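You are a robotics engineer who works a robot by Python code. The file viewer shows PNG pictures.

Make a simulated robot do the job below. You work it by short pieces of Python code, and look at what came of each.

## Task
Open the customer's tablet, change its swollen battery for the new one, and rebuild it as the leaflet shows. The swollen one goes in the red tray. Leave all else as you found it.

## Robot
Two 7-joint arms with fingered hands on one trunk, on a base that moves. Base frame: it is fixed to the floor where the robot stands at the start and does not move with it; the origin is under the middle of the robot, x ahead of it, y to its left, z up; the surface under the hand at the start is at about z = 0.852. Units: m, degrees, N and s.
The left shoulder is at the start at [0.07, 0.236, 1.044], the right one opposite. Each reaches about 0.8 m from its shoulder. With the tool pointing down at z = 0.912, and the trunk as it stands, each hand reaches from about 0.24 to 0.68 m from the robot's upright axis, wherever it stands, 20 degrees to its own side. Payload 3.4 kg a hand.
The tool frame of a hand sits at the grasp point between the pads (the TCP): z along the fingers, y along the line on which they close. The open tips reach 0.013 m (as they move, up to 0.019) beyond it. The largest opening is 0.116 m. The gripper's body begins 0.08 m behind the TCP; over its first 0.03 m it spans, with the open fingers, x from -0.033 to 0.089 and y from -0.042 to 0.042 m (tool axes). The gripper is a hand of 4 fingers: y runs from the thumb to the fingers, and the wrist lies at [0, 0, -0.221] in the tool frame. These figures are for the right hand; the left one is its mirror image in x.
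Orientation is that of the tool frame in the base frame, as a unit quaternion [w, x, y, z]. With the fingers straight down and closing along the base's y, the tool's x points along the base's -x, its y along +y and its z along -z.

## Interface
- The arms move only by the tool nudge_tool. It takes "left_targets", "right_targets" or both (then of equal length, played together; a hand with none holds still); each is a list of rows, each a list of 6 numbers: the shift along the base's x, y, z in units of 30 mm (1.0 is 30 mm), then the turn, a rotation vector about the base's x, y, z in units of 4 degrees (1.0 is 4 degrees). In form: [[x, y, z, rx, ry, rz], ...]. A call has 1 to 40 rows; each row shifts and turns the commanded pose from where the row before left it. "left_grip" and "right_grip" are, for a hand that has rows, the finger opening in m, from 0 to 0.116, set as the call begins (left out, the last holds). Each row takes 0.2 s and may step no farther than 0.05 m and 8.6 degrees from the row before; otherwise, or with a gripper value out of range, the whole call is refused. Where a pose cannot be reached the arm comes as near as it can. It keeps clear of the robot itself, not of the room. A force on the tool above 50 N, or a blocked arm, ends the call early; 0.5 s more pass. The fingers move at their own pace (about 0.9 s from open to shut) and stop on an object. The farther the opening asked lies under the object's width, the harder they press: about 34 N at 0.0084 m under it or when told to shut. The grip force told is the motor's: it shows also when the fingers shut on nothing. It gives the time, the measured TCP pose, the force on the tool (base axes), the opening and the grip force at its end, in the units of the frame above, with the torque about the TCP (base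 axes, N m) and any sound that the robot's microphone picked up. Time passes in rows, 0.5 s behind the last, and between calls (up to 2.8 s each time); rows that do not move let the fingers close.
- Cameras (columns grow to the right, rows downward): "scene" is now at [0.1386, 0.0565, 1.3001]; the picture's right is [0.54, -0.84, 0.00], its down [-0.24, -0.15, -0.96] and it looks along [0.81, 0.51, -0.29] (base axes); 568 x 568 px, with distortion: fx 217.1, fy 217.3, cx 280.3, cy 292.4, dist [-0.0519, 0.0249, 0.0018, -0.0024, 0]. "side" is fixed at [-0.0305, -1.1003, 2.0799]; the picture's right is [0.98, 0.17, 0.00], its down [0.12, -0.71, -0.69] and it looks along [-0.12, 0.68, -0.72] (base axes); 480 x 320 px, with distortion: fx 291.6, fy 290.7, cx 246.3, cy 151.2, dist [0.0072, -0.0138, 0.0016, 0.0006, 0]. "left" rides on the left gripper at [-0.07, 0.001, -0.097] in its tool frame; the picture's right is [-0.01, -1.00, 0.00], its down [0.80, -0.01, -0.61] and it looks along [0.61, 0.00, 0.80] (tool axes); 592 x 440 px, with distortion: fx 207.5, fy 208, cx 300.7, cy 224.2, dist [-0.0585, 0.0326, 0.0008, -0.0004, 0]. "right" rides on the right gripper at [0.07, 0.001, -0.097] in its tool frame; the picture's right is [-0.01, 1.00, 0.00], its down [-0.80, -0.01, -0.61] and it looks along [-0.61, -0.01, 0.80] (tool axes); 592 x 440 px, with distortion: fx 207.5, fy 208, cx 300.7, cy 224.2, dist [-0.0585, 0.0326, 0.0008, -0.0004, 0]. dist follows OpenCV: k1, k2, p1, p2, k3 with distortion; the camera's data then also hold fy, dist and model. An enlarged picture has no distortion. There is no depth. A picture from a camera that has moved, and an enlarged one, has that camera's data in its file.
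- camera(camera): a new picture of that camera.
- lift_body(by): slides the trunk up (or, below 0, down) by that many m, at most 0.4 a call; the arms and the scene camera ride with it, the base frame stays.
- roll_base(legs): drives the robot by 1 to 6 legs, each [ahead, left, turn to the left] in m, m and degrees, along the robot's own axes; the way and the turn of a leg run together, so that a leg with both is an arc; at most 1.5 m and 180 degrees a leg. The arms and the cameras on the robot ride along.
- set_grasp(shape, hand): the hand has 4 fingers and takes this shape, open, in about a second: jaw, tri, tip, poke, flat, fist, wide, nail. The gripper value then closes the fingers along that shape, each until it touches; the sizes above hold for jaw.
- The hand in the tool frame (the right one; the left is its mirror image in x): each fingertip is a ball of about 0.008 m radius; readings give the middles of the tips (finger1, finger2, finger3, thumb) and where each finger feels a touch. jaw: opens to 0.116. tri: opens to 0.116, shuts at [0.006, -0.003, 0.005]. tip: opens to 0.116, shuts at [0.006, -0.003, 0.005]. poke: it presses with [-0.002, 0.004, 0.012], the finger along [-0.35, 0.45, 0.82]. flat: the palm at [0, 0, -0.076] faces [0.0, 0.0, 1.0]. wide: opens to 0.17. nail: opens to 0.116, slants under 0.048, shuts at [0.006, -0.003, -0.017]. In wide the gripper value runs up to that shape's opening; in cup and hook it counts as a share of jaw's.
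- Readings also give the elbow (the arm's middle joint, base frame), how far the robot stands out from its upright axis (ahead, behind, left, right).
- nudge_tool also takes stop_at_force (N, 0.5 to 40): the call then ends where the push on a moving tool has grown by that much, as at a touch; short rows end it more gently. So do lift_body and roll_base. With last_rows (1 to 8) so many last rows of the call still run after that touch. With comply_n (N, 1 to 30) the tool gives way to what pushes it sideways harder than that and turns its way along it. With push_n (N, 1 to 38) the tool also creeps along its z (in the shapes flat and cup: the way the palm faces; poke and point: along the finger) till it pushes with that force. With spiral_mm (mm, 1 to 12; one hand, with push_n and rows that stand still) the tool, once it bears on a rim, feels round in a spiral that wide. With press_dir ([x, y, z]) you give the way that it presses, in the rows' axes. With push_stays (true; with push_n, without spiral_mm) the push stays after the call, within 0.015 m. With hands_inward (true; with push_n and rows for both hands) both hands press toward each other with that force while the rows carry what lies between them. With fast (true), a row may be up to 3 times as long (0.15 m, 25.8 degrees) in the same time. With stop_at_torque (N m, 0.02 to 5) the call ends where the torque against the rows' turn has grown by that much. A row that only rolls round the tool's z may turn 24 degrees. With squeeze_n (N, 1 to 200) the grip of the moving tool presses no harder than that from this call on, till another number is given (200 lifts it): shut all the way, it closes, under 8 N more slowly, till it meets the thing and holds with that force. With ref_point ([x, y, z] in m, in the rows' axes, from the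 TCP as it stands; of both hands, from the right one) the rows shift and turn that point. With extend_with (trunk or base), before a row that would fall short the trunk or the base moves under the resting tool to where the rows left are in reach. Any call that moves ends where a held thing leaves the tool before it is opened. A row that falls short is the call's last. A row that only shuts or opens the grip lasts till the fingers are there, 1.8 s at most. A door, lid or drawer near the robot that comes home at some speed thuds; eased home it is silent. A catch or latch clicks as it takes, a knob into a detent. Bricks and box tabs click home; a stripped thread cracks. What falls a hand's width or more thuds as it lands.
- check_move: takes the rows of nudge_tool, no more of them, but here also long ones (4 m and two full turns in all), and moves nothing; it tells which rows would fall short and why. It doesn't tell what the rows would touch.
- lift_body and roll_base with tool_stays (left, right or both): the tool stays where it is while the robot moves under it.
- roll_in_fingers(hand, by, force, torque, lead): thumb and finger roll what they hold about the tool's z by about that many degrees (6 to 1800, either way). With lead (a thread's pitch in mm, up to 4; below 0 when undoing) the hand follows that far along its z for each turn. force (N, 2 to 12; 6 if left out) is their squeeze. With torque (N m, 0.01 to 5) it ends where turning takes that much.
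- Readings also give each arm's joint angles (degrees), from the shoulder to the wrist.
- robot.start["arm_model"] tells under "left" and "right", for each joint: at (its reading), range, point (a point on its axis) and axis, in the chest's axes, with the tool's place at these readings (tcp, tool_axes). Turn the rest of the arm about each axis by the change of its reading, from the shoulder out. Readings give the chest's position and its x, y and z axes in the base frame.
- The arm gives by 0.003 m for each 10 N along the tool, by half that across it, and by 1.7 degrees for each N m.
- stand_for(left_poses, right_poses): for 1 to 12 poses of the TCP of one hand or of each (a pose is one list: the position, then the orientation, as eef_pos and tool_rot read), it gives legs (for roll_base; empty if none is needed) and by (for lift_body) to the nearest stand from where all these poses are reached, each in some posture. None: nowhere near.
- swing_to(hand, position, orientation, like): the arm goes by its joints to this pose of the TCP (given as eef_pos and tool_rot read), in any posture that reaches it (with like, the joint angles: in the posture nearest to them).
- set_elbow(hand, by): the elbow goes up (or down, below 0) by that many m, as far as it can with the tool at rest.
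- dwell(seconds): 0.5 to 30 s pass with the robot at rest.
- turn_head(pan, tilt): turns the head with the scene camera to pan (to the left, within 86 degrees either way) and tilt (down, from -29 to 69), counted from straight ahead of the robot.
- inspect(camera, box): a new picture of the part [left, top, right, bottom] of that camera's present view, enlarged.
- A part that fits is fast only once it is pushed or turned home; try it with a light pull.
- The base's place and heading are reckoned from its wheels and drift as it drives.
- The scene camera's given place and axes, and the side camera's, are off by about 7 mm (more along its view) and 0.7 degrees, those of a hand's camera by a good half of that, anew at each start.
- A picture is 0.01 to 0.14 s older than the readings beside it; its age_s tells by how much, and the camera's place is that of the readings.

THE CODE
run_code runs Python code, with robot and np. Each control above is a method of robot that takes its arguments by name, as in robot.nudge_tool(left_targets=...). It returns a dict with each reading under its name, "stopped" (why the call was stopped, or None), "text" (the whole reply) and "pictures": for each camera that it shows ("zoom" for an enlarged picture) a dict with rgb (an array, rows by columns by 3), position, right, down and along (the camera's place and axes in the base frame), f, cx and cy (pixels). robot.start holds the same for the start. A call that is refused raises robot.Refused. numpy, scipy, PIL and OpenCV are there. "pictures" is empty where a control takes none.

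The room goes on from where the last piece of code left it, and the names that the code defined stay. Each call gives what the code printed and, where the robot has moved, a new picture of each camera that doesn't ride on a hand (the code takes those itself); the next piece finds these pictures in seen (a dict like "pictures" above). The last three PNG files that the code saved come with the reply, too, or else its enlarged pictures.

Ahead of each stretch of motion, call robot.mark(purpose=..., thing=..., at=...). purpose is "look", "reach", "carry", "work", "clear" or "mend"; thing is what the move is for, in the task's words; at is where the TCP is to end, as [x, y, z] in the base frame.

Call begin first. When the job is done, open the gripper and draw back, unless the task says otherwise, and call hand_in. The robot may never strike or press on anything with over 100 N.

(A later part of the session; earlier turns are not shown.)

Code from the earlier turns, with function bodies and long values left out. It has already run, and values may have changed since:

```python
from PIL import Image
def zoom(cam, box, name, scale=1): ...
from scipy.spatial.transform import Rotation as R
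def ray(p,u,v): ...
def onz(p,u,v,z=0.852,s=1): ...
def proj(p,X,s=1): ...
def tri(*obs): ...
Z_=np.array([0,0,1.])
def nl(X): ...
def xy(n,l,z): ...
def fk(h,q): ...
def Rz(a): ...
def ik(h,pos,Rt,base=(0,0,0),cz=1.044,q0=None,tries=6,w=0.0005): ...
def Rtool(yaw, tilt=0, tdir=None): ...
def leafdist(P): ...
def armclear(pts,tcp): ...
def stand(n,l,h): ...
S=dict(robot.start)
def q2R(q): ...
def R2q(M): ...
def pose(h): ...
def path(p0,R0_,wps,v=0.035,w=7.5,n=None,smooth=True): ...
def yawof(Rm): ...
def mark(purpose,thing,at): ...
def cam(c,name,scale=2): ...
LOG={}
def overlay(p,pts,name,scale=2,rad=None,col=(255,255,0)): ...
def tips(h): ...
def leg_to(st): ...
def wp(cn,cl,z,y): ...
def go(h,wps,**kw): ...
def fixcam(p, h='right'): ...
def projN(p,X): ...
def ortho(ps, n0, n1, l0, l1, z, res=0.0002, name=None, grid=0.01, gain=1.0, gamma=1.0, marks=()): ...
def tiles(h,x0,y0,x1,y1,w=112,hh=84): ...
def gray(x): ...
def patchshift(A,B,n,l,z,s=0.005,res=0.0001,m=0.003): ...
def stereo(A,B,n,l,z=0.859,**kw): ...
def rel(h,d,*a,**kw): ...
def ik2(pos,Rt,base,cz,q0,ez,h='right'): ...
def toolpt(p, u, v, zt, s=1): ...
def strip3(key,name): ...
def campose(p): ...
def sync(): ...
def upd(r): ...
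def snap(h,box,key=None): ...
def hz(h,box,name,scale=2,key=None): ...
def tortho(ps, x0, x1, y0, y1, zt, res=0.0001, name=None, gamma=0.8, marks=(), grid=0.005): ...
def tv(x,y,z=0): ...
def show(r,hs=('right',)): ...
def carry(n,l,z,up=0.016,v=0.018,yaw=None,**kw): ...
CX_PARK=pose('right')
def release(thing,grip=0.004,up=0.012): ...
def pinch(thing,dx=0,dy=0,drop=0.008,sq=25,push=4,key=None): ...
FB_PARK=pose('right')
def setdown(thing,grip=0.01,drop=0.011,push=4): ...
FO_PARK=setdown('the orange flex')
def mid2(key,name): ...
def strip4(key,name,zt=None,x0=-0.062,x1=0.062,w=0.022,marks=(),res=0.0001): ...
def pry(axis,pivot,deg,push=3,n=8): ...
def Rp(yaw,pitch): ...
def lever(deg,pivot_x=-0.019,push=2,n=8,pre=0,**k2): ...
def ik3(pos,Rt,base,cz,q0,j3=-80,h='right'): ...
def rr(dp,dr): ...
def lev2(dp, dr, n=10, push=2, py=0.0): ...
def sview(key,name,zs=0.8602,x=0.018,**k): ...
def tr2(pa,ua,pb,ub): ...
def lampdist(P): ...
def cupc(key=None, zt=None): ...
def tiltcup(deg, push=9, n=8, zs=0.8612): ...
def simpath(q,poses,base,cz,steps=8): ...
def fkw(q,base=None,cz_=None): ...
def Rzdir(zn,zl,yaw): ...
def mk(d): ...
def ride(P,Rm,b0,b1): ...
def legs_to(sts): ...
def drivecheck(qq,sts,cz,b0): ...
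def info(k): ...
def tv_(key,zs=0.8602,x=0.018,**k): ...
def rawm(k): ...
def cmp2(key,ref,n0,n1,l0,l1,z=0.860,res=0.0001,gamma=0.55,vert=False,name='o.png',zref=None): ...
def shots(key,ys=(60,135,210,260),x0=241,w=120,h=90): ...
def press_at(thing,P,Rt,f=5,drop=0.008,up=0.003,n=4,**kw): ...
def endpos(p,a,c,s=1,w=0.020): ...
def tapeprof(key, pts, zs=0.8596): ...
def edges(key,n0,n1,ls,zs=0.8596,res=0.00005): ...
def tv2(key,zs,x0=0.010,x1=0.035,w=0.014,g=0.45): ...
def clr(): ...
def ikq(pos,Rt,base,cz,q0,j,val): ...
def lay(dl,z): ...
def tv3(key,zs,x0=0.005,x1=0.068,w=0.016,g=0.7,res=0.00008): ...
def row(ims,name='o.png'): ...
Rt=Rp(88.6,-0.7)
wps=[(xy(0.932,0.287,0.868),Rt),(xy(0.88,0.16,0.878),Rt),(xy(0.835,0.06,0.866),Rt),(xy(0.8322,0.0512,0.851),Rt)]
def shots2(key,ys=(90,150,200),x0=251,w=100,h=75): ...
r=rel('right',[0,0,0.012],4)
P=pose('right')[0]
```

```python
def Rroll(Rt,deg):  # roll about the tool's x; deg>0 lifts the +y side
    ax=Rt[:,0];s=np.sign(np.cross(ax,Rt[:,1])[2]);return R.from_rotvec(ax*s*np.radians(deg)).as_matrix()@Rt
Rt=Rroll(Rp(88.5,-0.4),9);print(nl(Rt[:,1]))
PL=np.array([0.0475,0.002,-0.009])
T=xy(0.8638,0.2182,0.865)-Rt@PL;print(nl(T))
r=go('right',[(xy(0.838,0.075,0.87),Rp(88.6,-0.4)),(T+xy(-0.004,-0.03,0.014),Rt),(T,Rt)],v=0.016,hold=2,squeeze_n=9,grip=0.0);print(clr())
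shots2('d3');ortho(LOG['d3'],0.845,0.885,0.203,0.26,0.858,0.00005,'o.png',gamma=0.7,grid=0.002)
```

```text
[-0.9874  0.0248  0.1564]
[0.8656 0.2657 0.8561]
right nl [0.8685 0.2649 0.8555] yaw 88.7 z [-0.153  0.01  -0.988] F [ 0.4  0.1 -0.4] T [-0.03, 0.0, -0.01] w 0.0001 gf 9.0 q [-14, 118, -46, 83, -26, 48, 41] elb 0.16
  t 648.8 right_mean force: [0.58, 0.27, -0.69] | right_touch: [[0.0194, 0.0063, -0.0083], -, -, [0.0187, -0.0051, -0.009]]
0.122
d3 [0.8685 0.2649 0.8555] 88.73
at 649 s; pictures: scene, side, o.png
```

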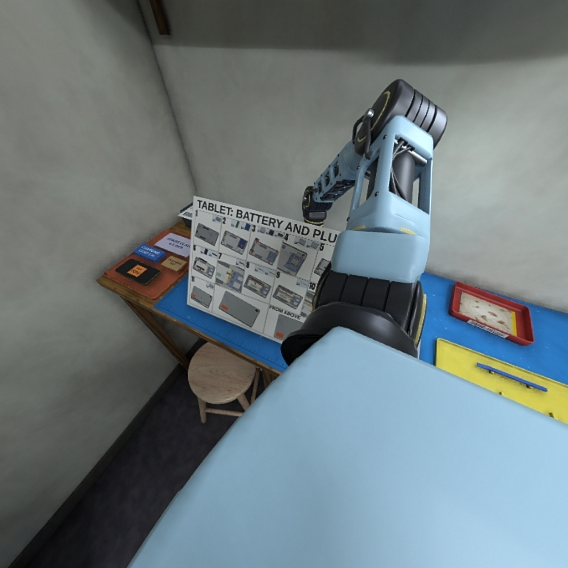

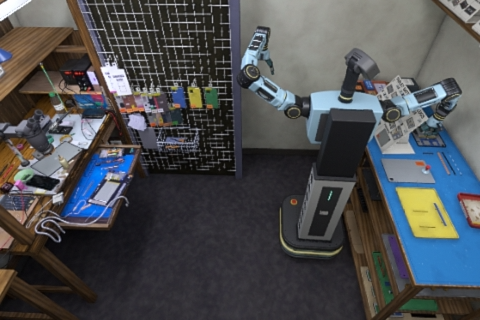

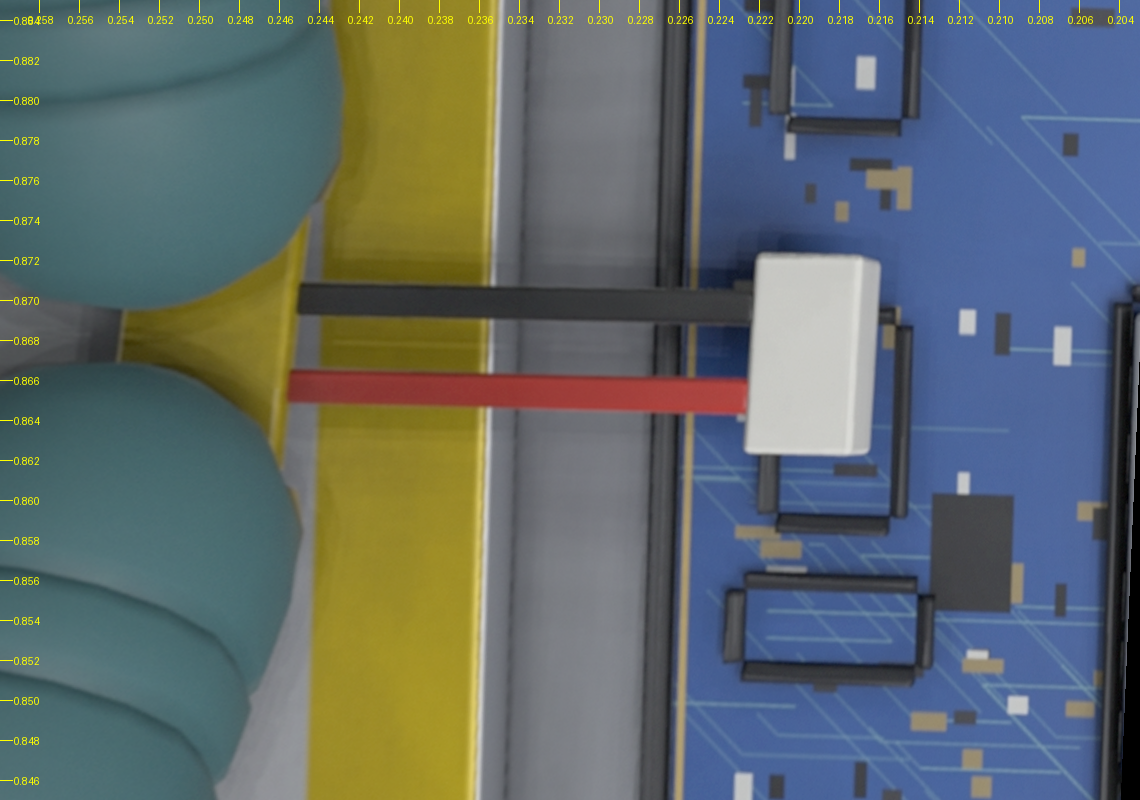

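```python
P,Rm=pose('right');X=P+Rm@PL;print(nl(X))
Rt=Rp(88.5,-0.4);T=X+xy(-0.0044,0.0007,-0.001)-Rt@PL
r=go('right',[(T,Rt)],v=0.003,w=3,hold=2)
shots2('d4');ortho(LOG['d4'],0.845,0.885,0.203,0.26,0.858,0.00005,'o.png',gamma=0.7,grid=0.002)
ortho(LOG['l1'],0.84,0.88,0.198,0.255,0.858,0.00005,'o1.png',gamma=0.7,grid=0.002)
```

```text
[0.8668 0.2174 0.8643]
right nl [0.8626 0.2668 0.8553] yaw 88.5 z [-0.007  0.006 -1.   ] F [ 0.2 -0.3 -0.8] T [-0.01, 0.0, 0.0] w 0.0001 gf 8.9 q [-17, 125, -47, 93, -29, 36, 48] elb 0.18
  t 649.9 right_mean force: [0.3, 0.01, -0.32] | right_touch: [[0.0189, 0.0055, -0.0092], -, -, [0.0191, -0.0062, -0.0094]]
d4 [0.8626 0.2668 0.8553] 88.48
at 650 s; pictures: scene, side, o.png, o1.png
```

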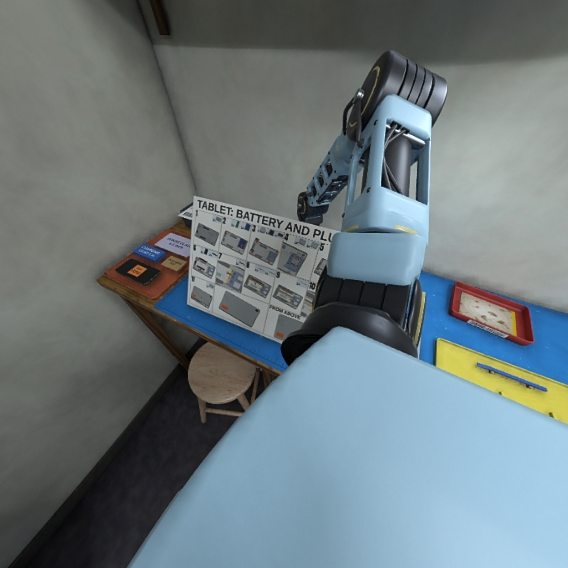

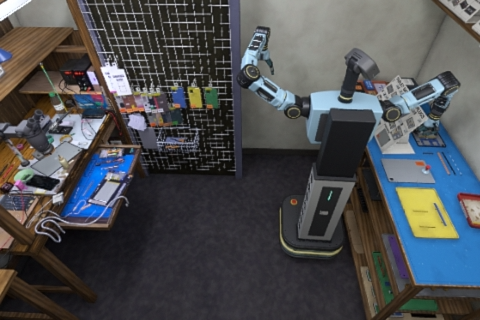

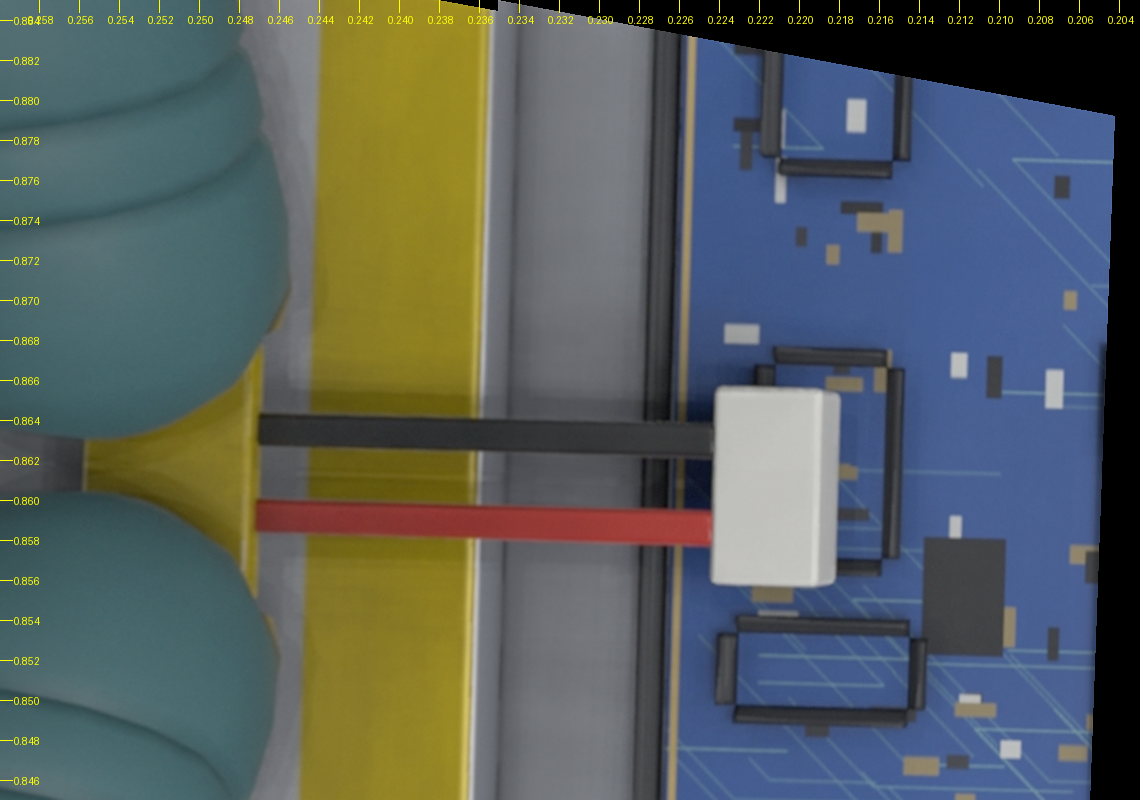

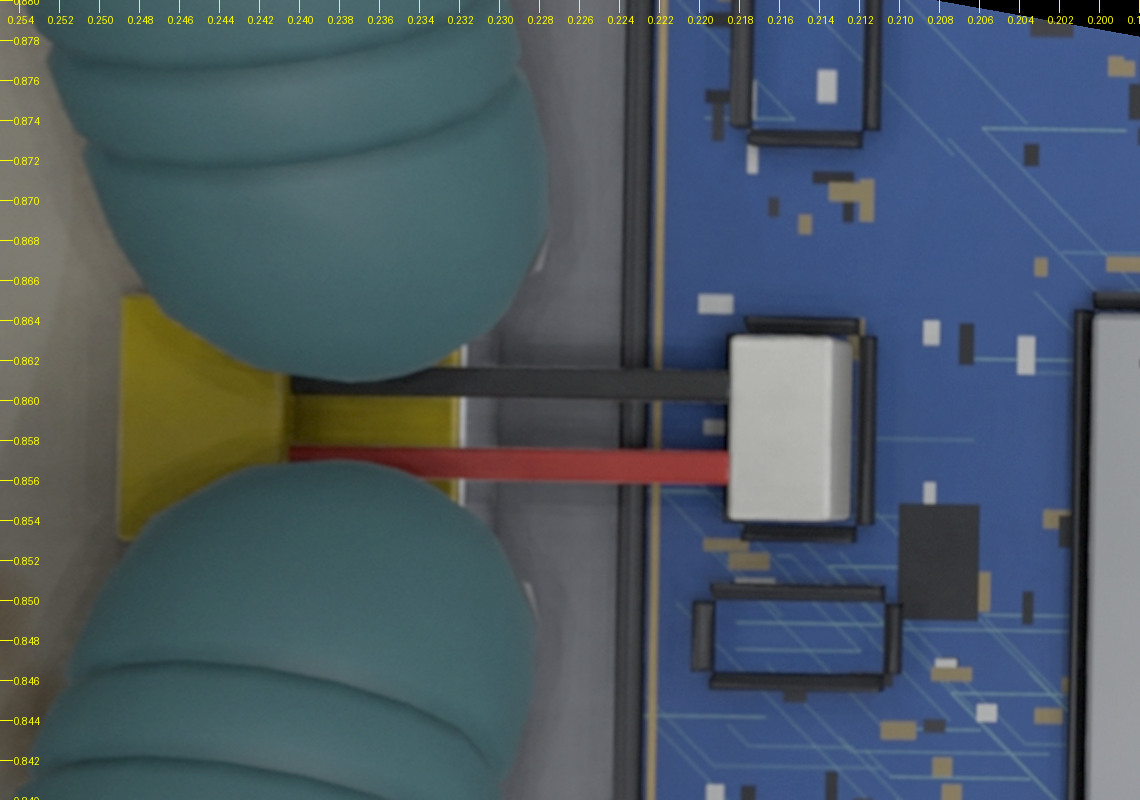

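```python
r=rel('right',xy(0.0012,-0.0009,-0.0028),3,hold=2)
shots2('d5');ortho(LOG['d5'],0.845,0.885,0.203,0.26,0.858,0.00005,'o.png',gamma=0.7,grid=0.002)
```

```text
right nl [0.8649 0.2662 0.852 ] yaw 88.3 z [-0.001  0.009 -1.   ] F [-0.2 -0.9  1. ] T [-0.01, 0.01, 0.06] w 0.0001 gf 8.6 q [-18, 125, -47, 93, -30, 35, 48] elb 0.19
  t 651.2 right_mean force: [0.46, -0.34, -0.17] | right_touch: [[0.0191, 0.0059, -0.0092], -, -, [0.0187, -0.0068, -0.0085]]
d5 [0.8649 0.2662 0.852 ] 88.33
at 651 s; pictures: scene, side, o.png
```

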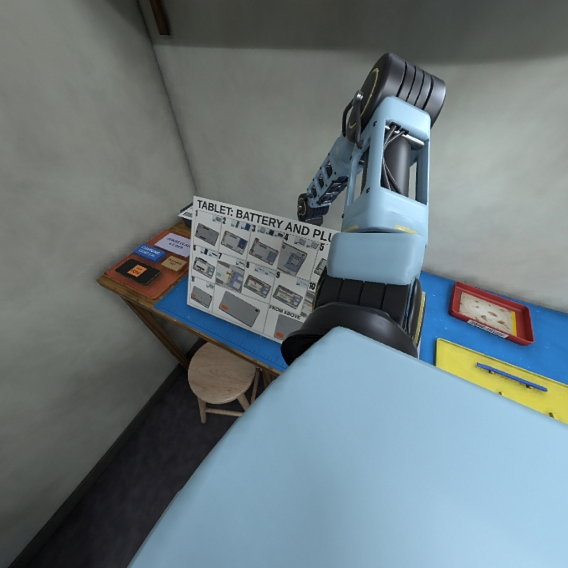

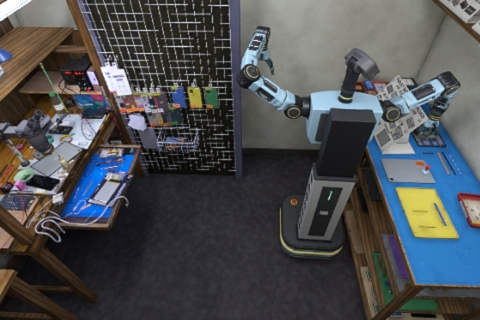

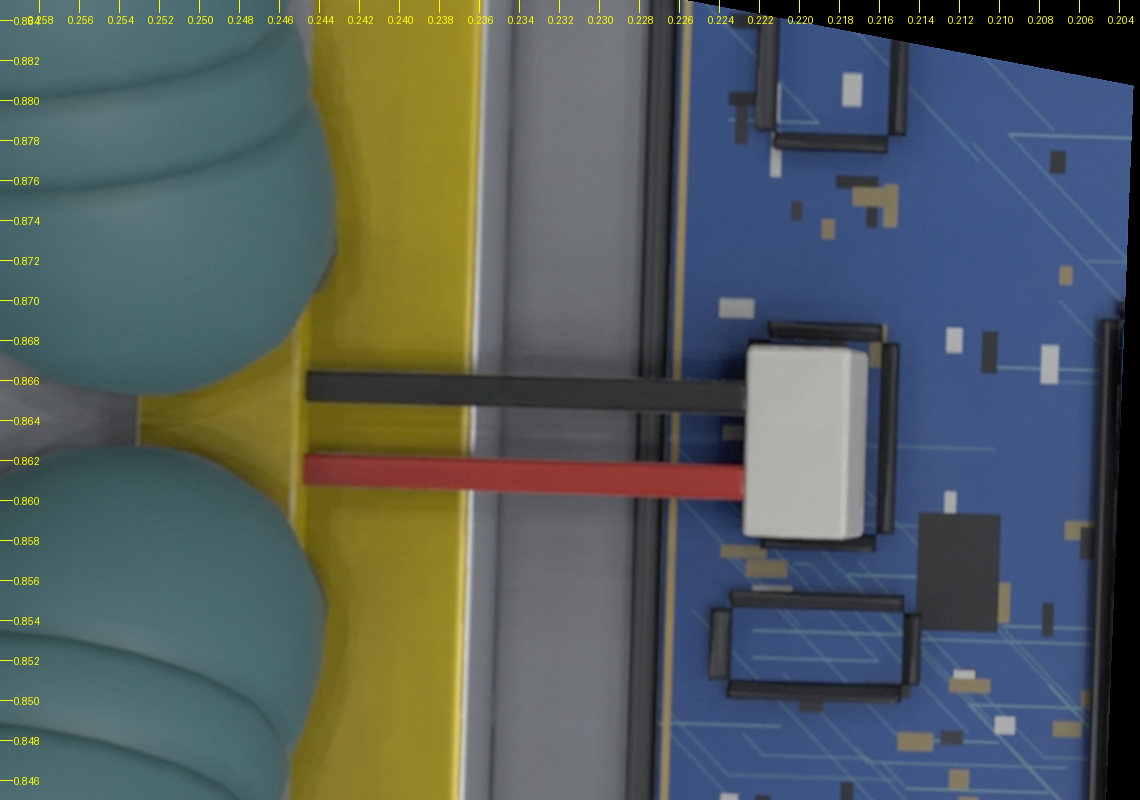

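```python
r=rel('right',xy(0.0003,0.0002,-0.0005),1)
r=rel('right',[0,0,-0.005],6,stop_at_force=1.5)
shots2('d6');ortho(LOG['d6'],0.845,0.885,0.203,0.26,0.858,0.00005,'o.png',gamma=0.7,grid=0.002)
```

```text
right nl [0.8649 0.2661 0.852 ] yaw 88.3 z [ 0.     0.009 -1.   ] F [ 0.8 -0.5  0.2] T [-0.01, 0.0, 0.01] w 0.0001 gf 9.3 q [-18, 125, -47, 93, -30, 35, 48] elb 0.19
  t 651.4 right_touch: [[0.019, 0.0065, -0.009], -, -, [0.0198, -0.0061, -0.009]]
right nl [0.8649 0.2654 0.851 ] yaw 88.4 z [-0.001  0.009 -1.   ] F [0.2 0.4 0.7] T [0.01, 0.05, 0.01] w 0.0001 gf 8.6 q [-18, 125, -47, 93, -30, 35, 48] elb 0.18
  t 652.6 right_touch: [[0.0193, 0.0057, -0.0095], -, -, [0.0192, -0.0065, -0.0086]] | stopped in row 3 (right hand): the force on the tool changed by as much as was asked
d6 [0.8649 0.2654 0.851 ] 88.37
at 653 s; pictures: scene, side, o.png
```

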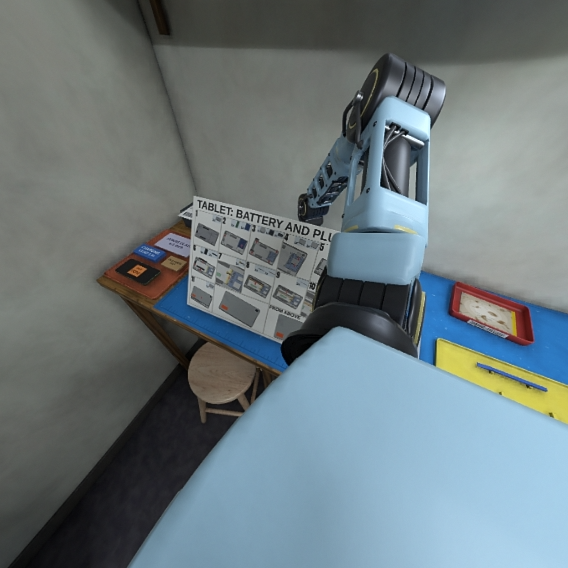

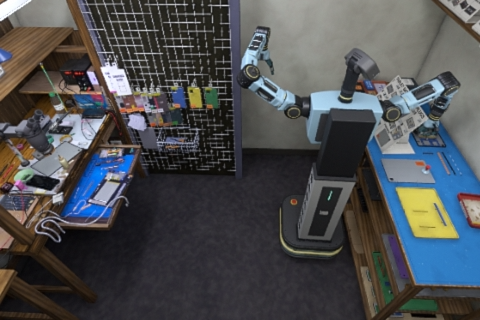

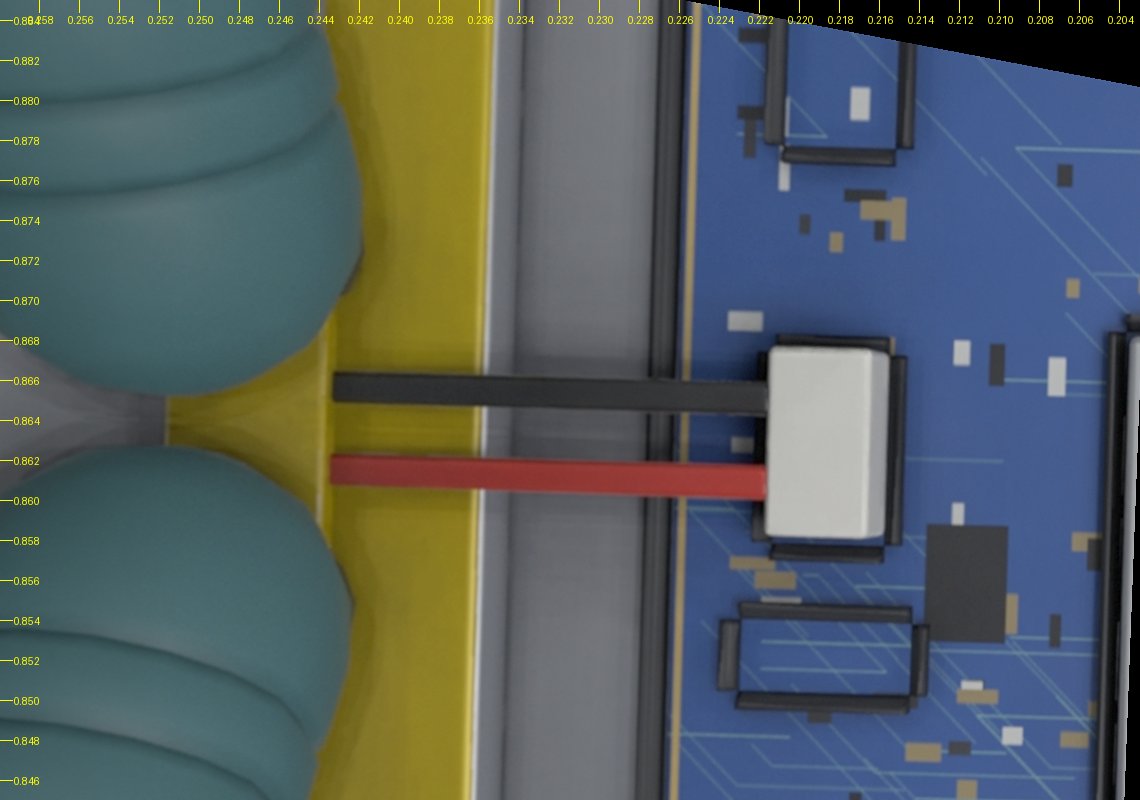

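```python
r=rel('right',xy(-0.0002,0.0007,0),1,hold=1)
r=upd(robot.nudge_tool(right_targets=[[0]*6]*4,push_n=2.5));show(r)
shots2('d7');ortho(LOG['d7'],0.845,0.885,0.203,0.26,0.858,0.00005,'o.png',gamma=0.7,grid=0.002)
```

```text
right nl [0.8643 0.2651 0.8503] yaw 88.4 z [-0.002  0.008 -1.   ] F [0.5 0.6 0.6] T [0.02, 0.01, -0.01] w 0.0001 gf 8.6 q [-18, 125, -46, 93, -30, 35, 48] elb 0.18
  t 653.4 right_touch: [[0.0183, 0.0066, -0.0088], -, -, [0.0194, -0.006, -0.009]]
right nl [0.8639 0.2654 0.85  ] yaw 88.4 z [-0.002  0.007 -1.   ] F [ 1.6 -1.   3.4] T [-0.05, 0.04, 0.02] w 0.0002 gf 9.1 q [-18, 125, -46, 92, -30, 35, 48] elb 0.19
  t 654.3 right_mean force: [0.52, -0.32, 1.91] | right_touch: [[0.0179, 0.0055, -0.0091], -, -, [0.0189, -0.0067, -0.0086]]
d7 [0.8639 0.2654 0.85  ] 88.44
at 654 s; pictures: scene, side, o.png
```

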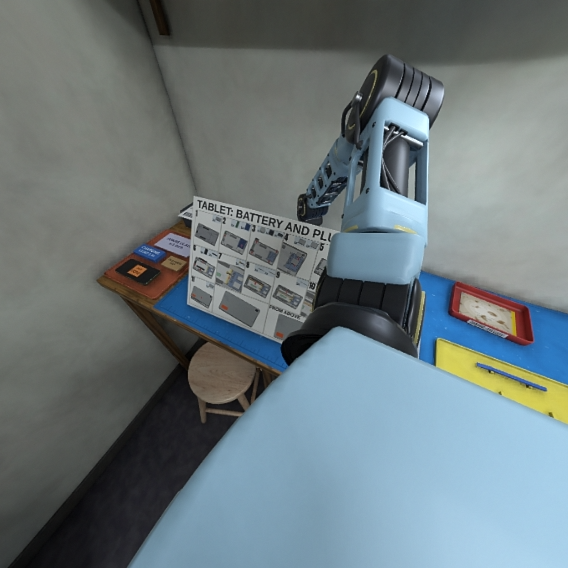

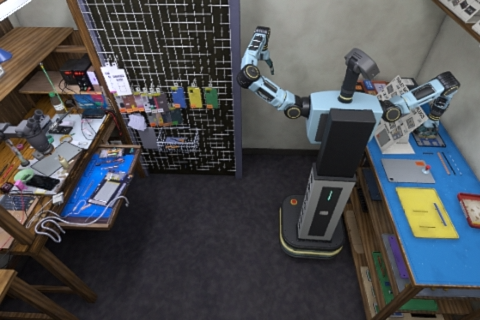

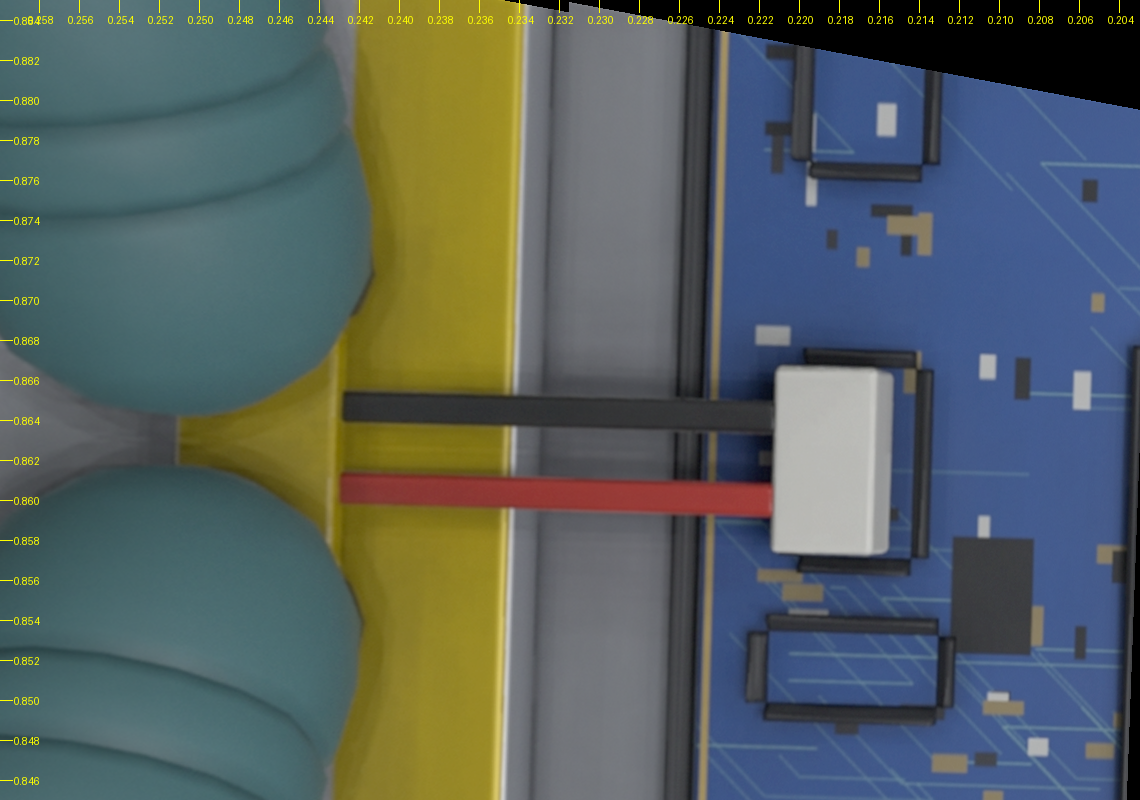

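```python
rows=[list(map(float,np.r_[xy(0,-0.0003,0)/0.03,0,0,0]))]*2+[[0]*6]*2
r=upd(robot.nudge_tool(right_targets=rows,push_n=1.5));show(r)
shots2('d8');ortho(LOG['d8'],0.845,0.885,0.203,0.26,0.858,0.00005,'o.png',gamma=0.7,grid=0.002)
```

```text
right nl [0.8638 0.2651 0.8501] yaw 88.4 z [-0.002  0.007 -1.   ] F [0.6 0.7 1.8] T [-0.06, -0.03, 0.01] w 0.0001 gf 8.8 q [-18, 125, -46, 93, -30, 35, 48] elb 0.19
  t 655.3 right_mean force: [0.87, 0.14, 1.71] | right_touch: [[0.019, 0.0065, -0.0087], -, -, [0.0185, -0.0059, -0.0088]]
d8 [0.8638 0.2651 0.8501] 88.44
at 655 s; pictures: scene, side, o.png
```

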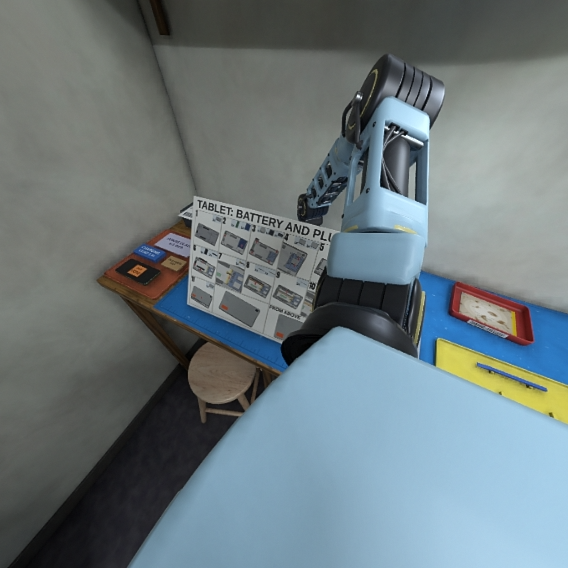

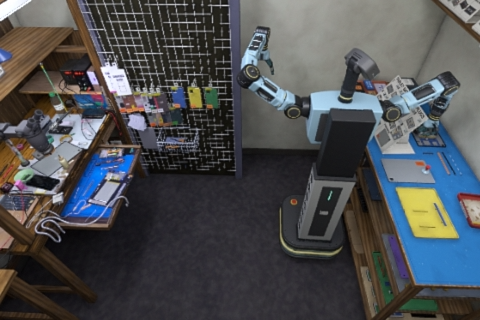

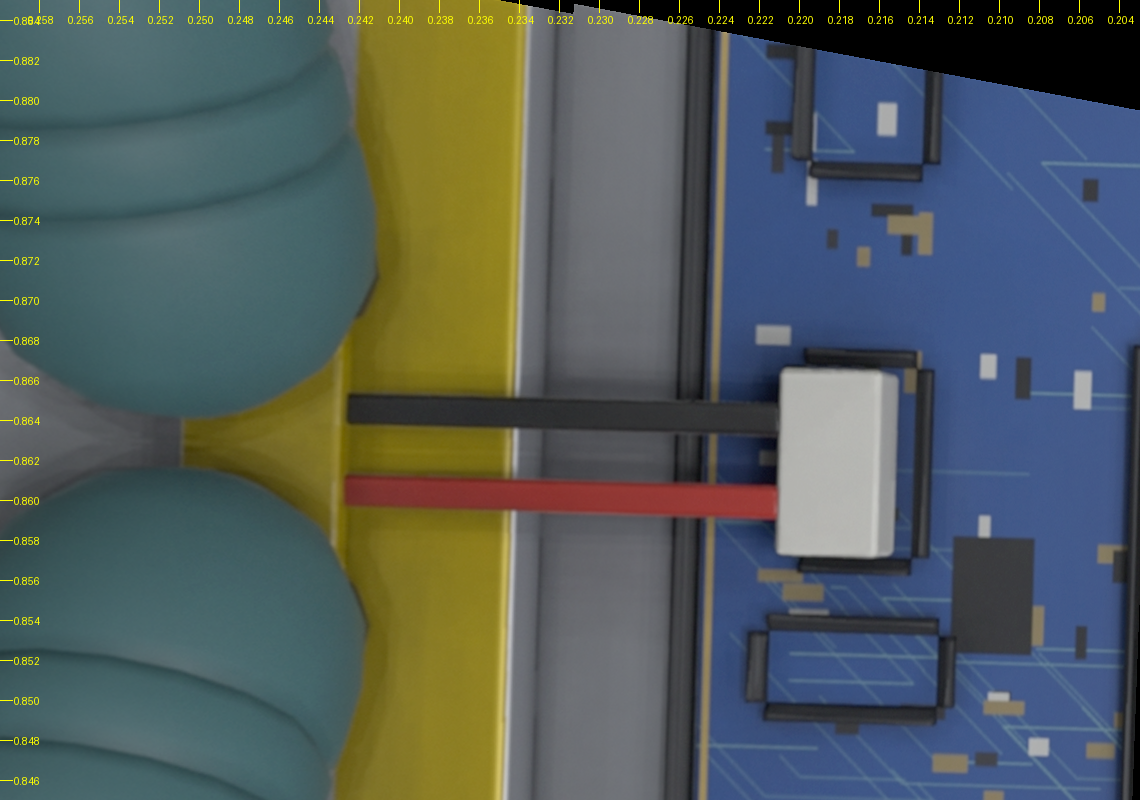

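```python
P,Rm=pose('right');mark('clear','battery lead',P+0.008*Z_)
r=upd(robot.nudge_tool(right_targets=[[0]*6]*3,push_n=3,right_grip=0.008));show(r)
r=rel('right',[0,0,0.009],3)
shots2('d9');ortho(LOG['d9'],0.845,0.885,0.203,0.26,0.858,0.00005,'o.png',gamma=0.7,grid=0.002)
```

```text
right nl [0.8639 0.2653 0.8513] yaw 88.5 z [-0.002  0.007 -1.   ] F [-0.   0.5  1.5] T [0.0, 0.0, -0.02] w 0.0074 gf 0.0 q [-18, 125, -46, 93, -30, 35, 48] elb 0.19
  t 656.6 right_mean force: [-0.31, 0.03, 1.03] | right_touch: [[0.0233, 0.01, -0.0073], -, -, [0.0212, -0.0099, -0.0085]]
right nl [0.8634 0.266  0.859 ] yaw 88.3 z [-0.001  0.009 -1.   ] F [-0.3  0.1 -0.4] T [-0.03, 0.03, 0.0] w 0.008 gf 0.0 q [-17, 126, -47, 93, -29, 36, 48] elb 0.19
  t 657.9 
d9 [0.8634 0.266  0.859 ] 88.3
at 658 s; pictures: scene, side, o.png
```

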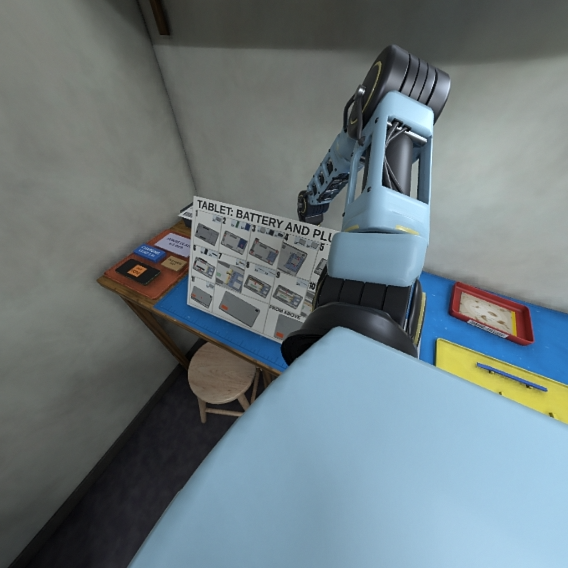

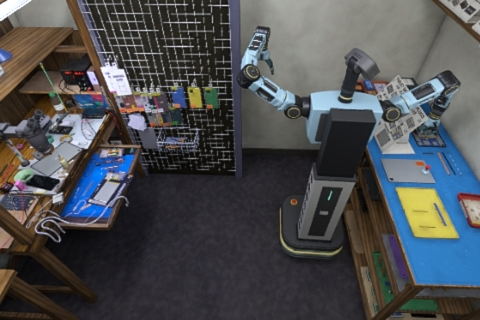

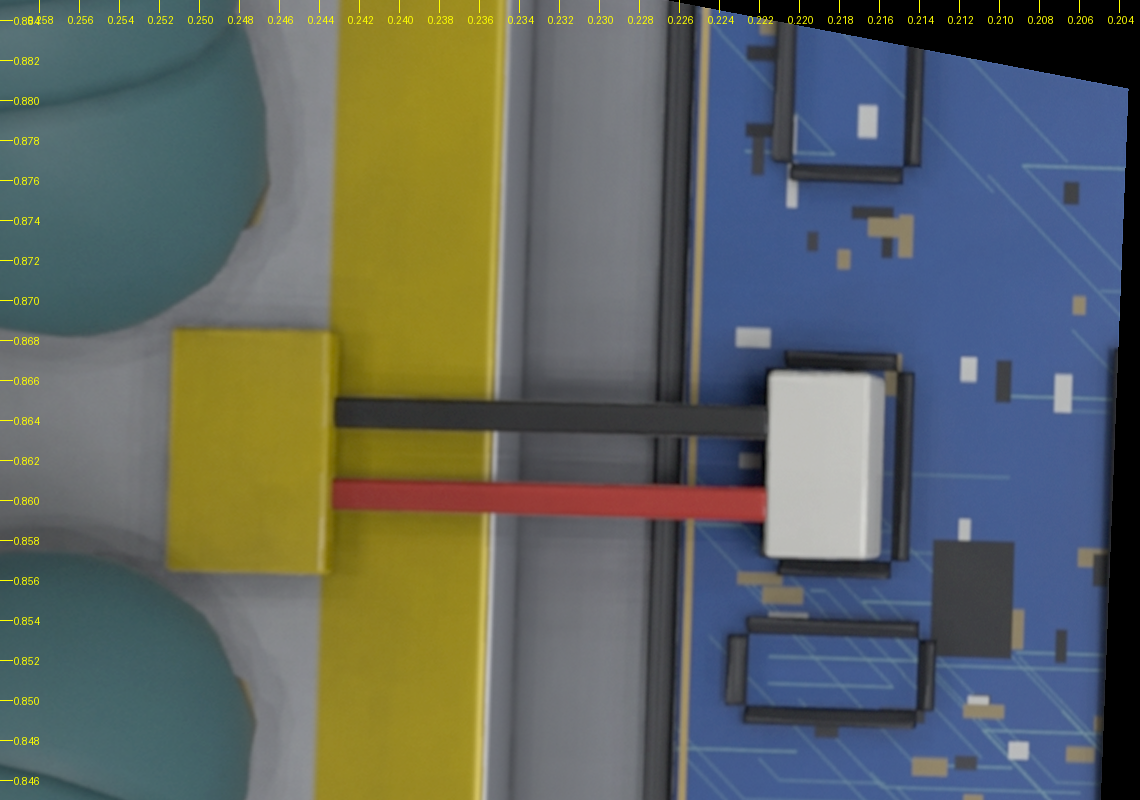

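```python
Rt=Rp(88.4,-4)
T=xy(0.8617,0.2183,0.8665)-Rt@np.array([0.019,0.0003,-0.009]);print(nl(T))
mark('work','press the battery lead home',T-0.005*Z_)
r=go('right',[(T,Rt)],v=0.01,grip=0.0,squeeze_n=4,hold=1)
shots2('d10',(130,190,240));ortho(LOG['d10'],0.845,0.885,0.195,0.252,0.858,0.00005,'o1.png',gamma=0.7,grid=0.002)
r=rel('right',[0,0,-0.008],6,stop_at_force=1.5)
r=upd(robot.nudge_tool(right_targets=[[0]*6]*5,push_n=6));show(r)
shots2('d11',(130,190,240));ortho(LOG['d11'],0.845,0.885,0.195,0.252,0.858,0.00005,'o.png',gamma=0.7,grid=0.002)
```

```text
[0.8625 0.2379 0.8588]
right nl [0.8638 0.2362 0.8609] yaw 88.4 z [ 0.003  0.069 -0.998] F [-0.5 -0.3 -0.4] T [0.0, 0.0, -0.01] w 0.0 gf 4.6 q [-7, 126, -58, 98, -27, 31, 42] elb 0.20
  t 659.0 
d10 [0.8638 0.2362 0.8609] 88.38
right nl [0.8646 0.2369 0.8535] yaw 88.4 z [-0.     0.066 -0.998] F [-0.4 -0.3  0.1] T [-0.01, -0.02, -0.01] w 0.0 gf 4.2 q [-8, 125, -57, 98, -28, 30, 42] elb 0.19
  t 661.1 heard: snap | stopped in row 6 (right hand): the force on the tool changed by as much as was asked
right nl [0.8624 0.2379 0.8517] yaw 88.4 z [ 0.005  0.068 -0.998] F [0.  1.2 5.6] T [-0.11, -0.01, -0.02] w 0.0 gf 3.8 q [-9, 125, -57, 98, -28, 30, 42] elb 0.19
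  t 662.3 right_mean force: [0.35, 0.15, 3.27]
d11 [0.8624 0.2379 0.8517] 88.42
at 662 s; pictures: scene, side, o1.png, o.png
```

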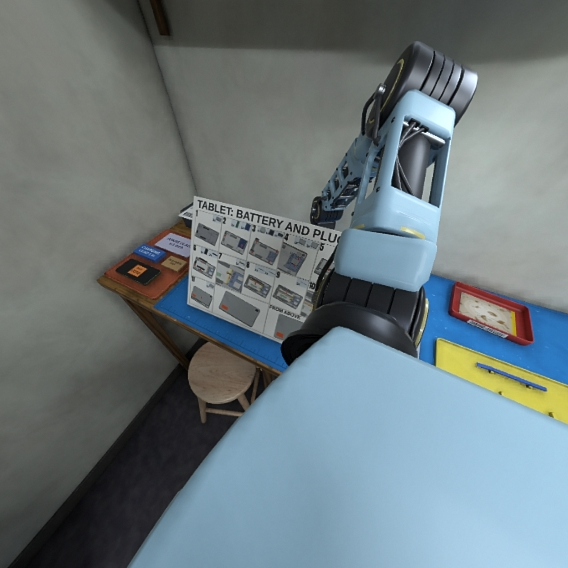

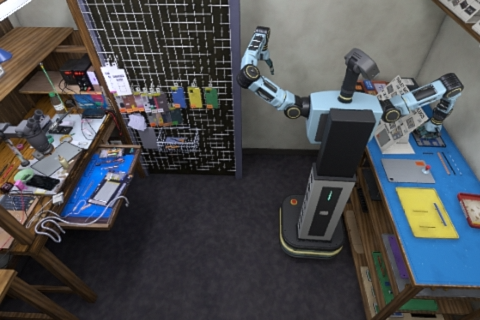

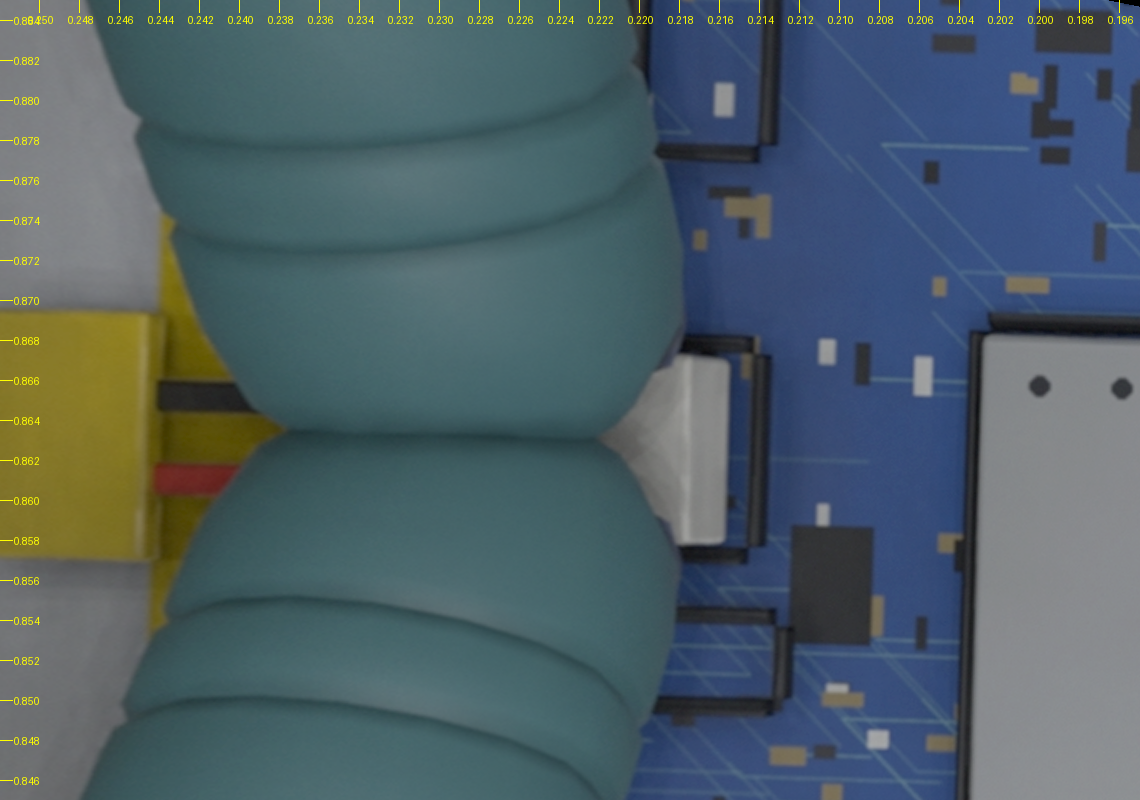

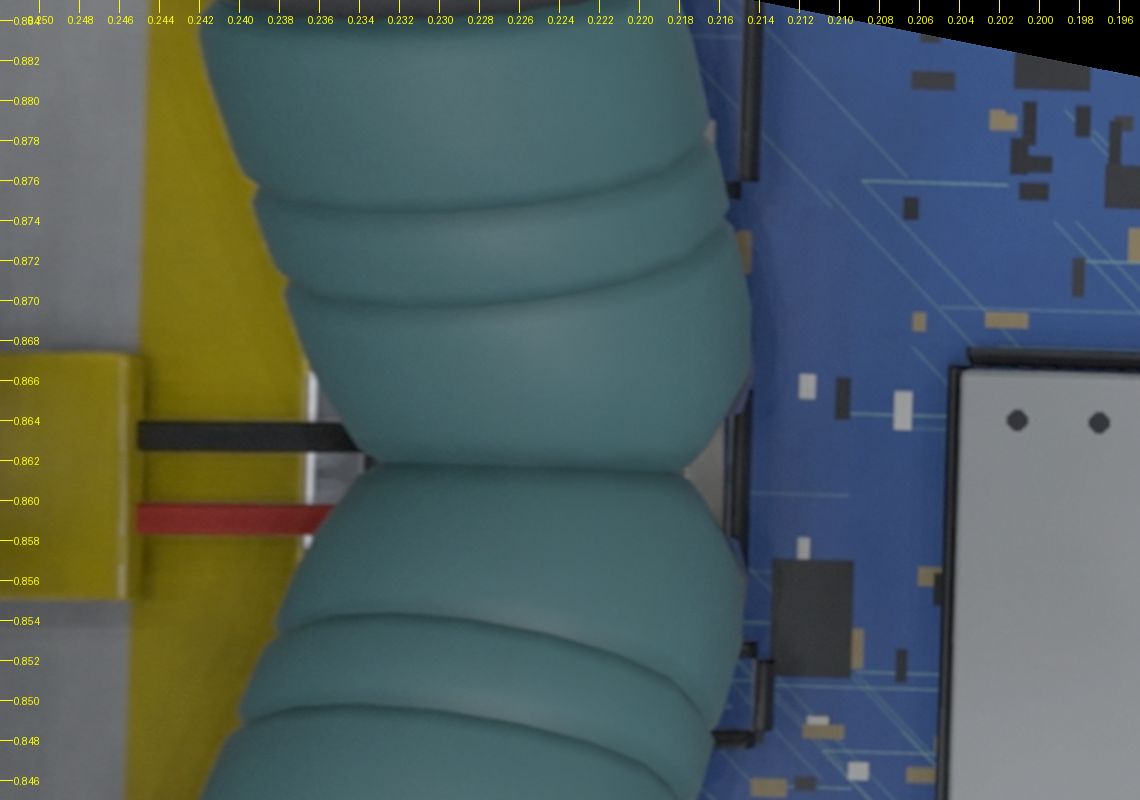

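```python
for k in ['f1','f2','f3','f4','f5','g1','g2','g3','g4','x2','x3','x4','x5','x6','x7','b2','b3','b4','b5','b6','b7','b8','b9']:
    v=LOG[k];v=v if isinstance(v,list) else [v];P,Rm=v[0]['pose'];print(k,len(v),nl(P).round(4),round(yawof(Rm),1),nl(Rm[:,2]).round(3))
def tvl(key,zs,x0=-0.095,x1=0.095,w=0.014,g=0.7,res=0.00015):
    ps=LOG[key];ps=ps if isinstance(ps,list) else [ps];P,Rm=ps[0]['pose'];zt=(zs-P[2])/Rm[2,2]
    return tortho(ps,x0,x1,-w,w,zt,res,None,gamma=g,grid=0.01)
row([tvl(k,0.8605) for k in ['f1','f2','f3','f4','f5','g1','g2','g3','g4']])
print([nl(x[0]) if isinstance(x,tuple) else nl(x) for x in (FO_PARK,FB_PARK,CX_PARK)])
```

```text
f1 5 [0.8934 0.2898 0.8551] 88.8 [ 0.    -0.001 -1.   ]
f2 5 [0.894  0.2886 0.8489] 88.9 [ 0.002 -0.002 -1.   ]
f3 5 [0.8934 0.2883 0.8579] 88.9 [-0.001 -0.002 -1.   ]
f4 5 [0.9133 0.0222 0.8573] 88.8 [ 0.002  0.    -1.   ]
f5 5 [0.9124 0.0219 0.8442] 88.8 [-0.002  0.    -1.   ]
g1 5 [0.8794 0.2882 0.8558] 88.9 [-0.004  0.005 -1.   ]
g2 5 [0.8792 0.2905 0.8491] 88.9 [-0.004  0.005 -1.   ]
g3 5 [0.8791 0.2892 0.8569] 88.9 [-0.003  0.004 -1.   ]
g4 5 [0.879  0.0186 0.8442] 88.8 [-0.004  0.003 -1.   ]
x2 5 [0.9113 0.2896 0.8549] 88.9 [ 0.003 -0.003 -1.   ]
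x3 5 [0.9105 0.2894 0.8503] 88.9 [ 0.004 -0.002 -1.   ]
x4 5 [0.9116 0.2913 0.8487] 88.9 [ 0.003 -0.001 -1.   ]
x5 5 [0.9118 0.2897 0.8556] 88.9 [ 0.005 -0.002 -1.   ]
x6 5 [0.9438 0.0216 0.8448] 88.8 [ 0.001  0.001 -1.   ]
x7 5 [0.9442 0.0214 0.8578] 88.9 [ 0.001 -0.002 -1.   ]
b2 1 [0.8761 0.2151 0.856 ] 178.9 [-0.001  0.    -1.   ]
b3 1 [0.8754 0.2138 0.8512] 179.0 [ 0.001  0.003 -1.   ]
b4 1 [0.875  0.2138 0.8508] 179.0 [ 0.002  0.001 -1.   ]
b5 1 [0.8749 0.2134 0.8498] 179.1 [ 0.     0.001 -1.   ]
b6 1 [0.8752 0.2143 0.8575] 179.0 [-0.001  0.    -1.   ]
b7 1 [0.8262 0.0954 0.8575] 179.1 [ 0.003  0.001 -1.   ]
b8 1 [0.8261 0.0944 0.8444] 179.0 [-0.001  0.001 -1.   ]
b9 1 [0.8263 0.094  0.8469] 179.1 [-0.001  0.    -1.   ]
[array([0.8782, 0.0216, 0.8436]), array([0.9117, 0.0219, 0.8453]), array([0.9438, 0.0216, 0.8448])]
at 662 s; pictures: o.png
```

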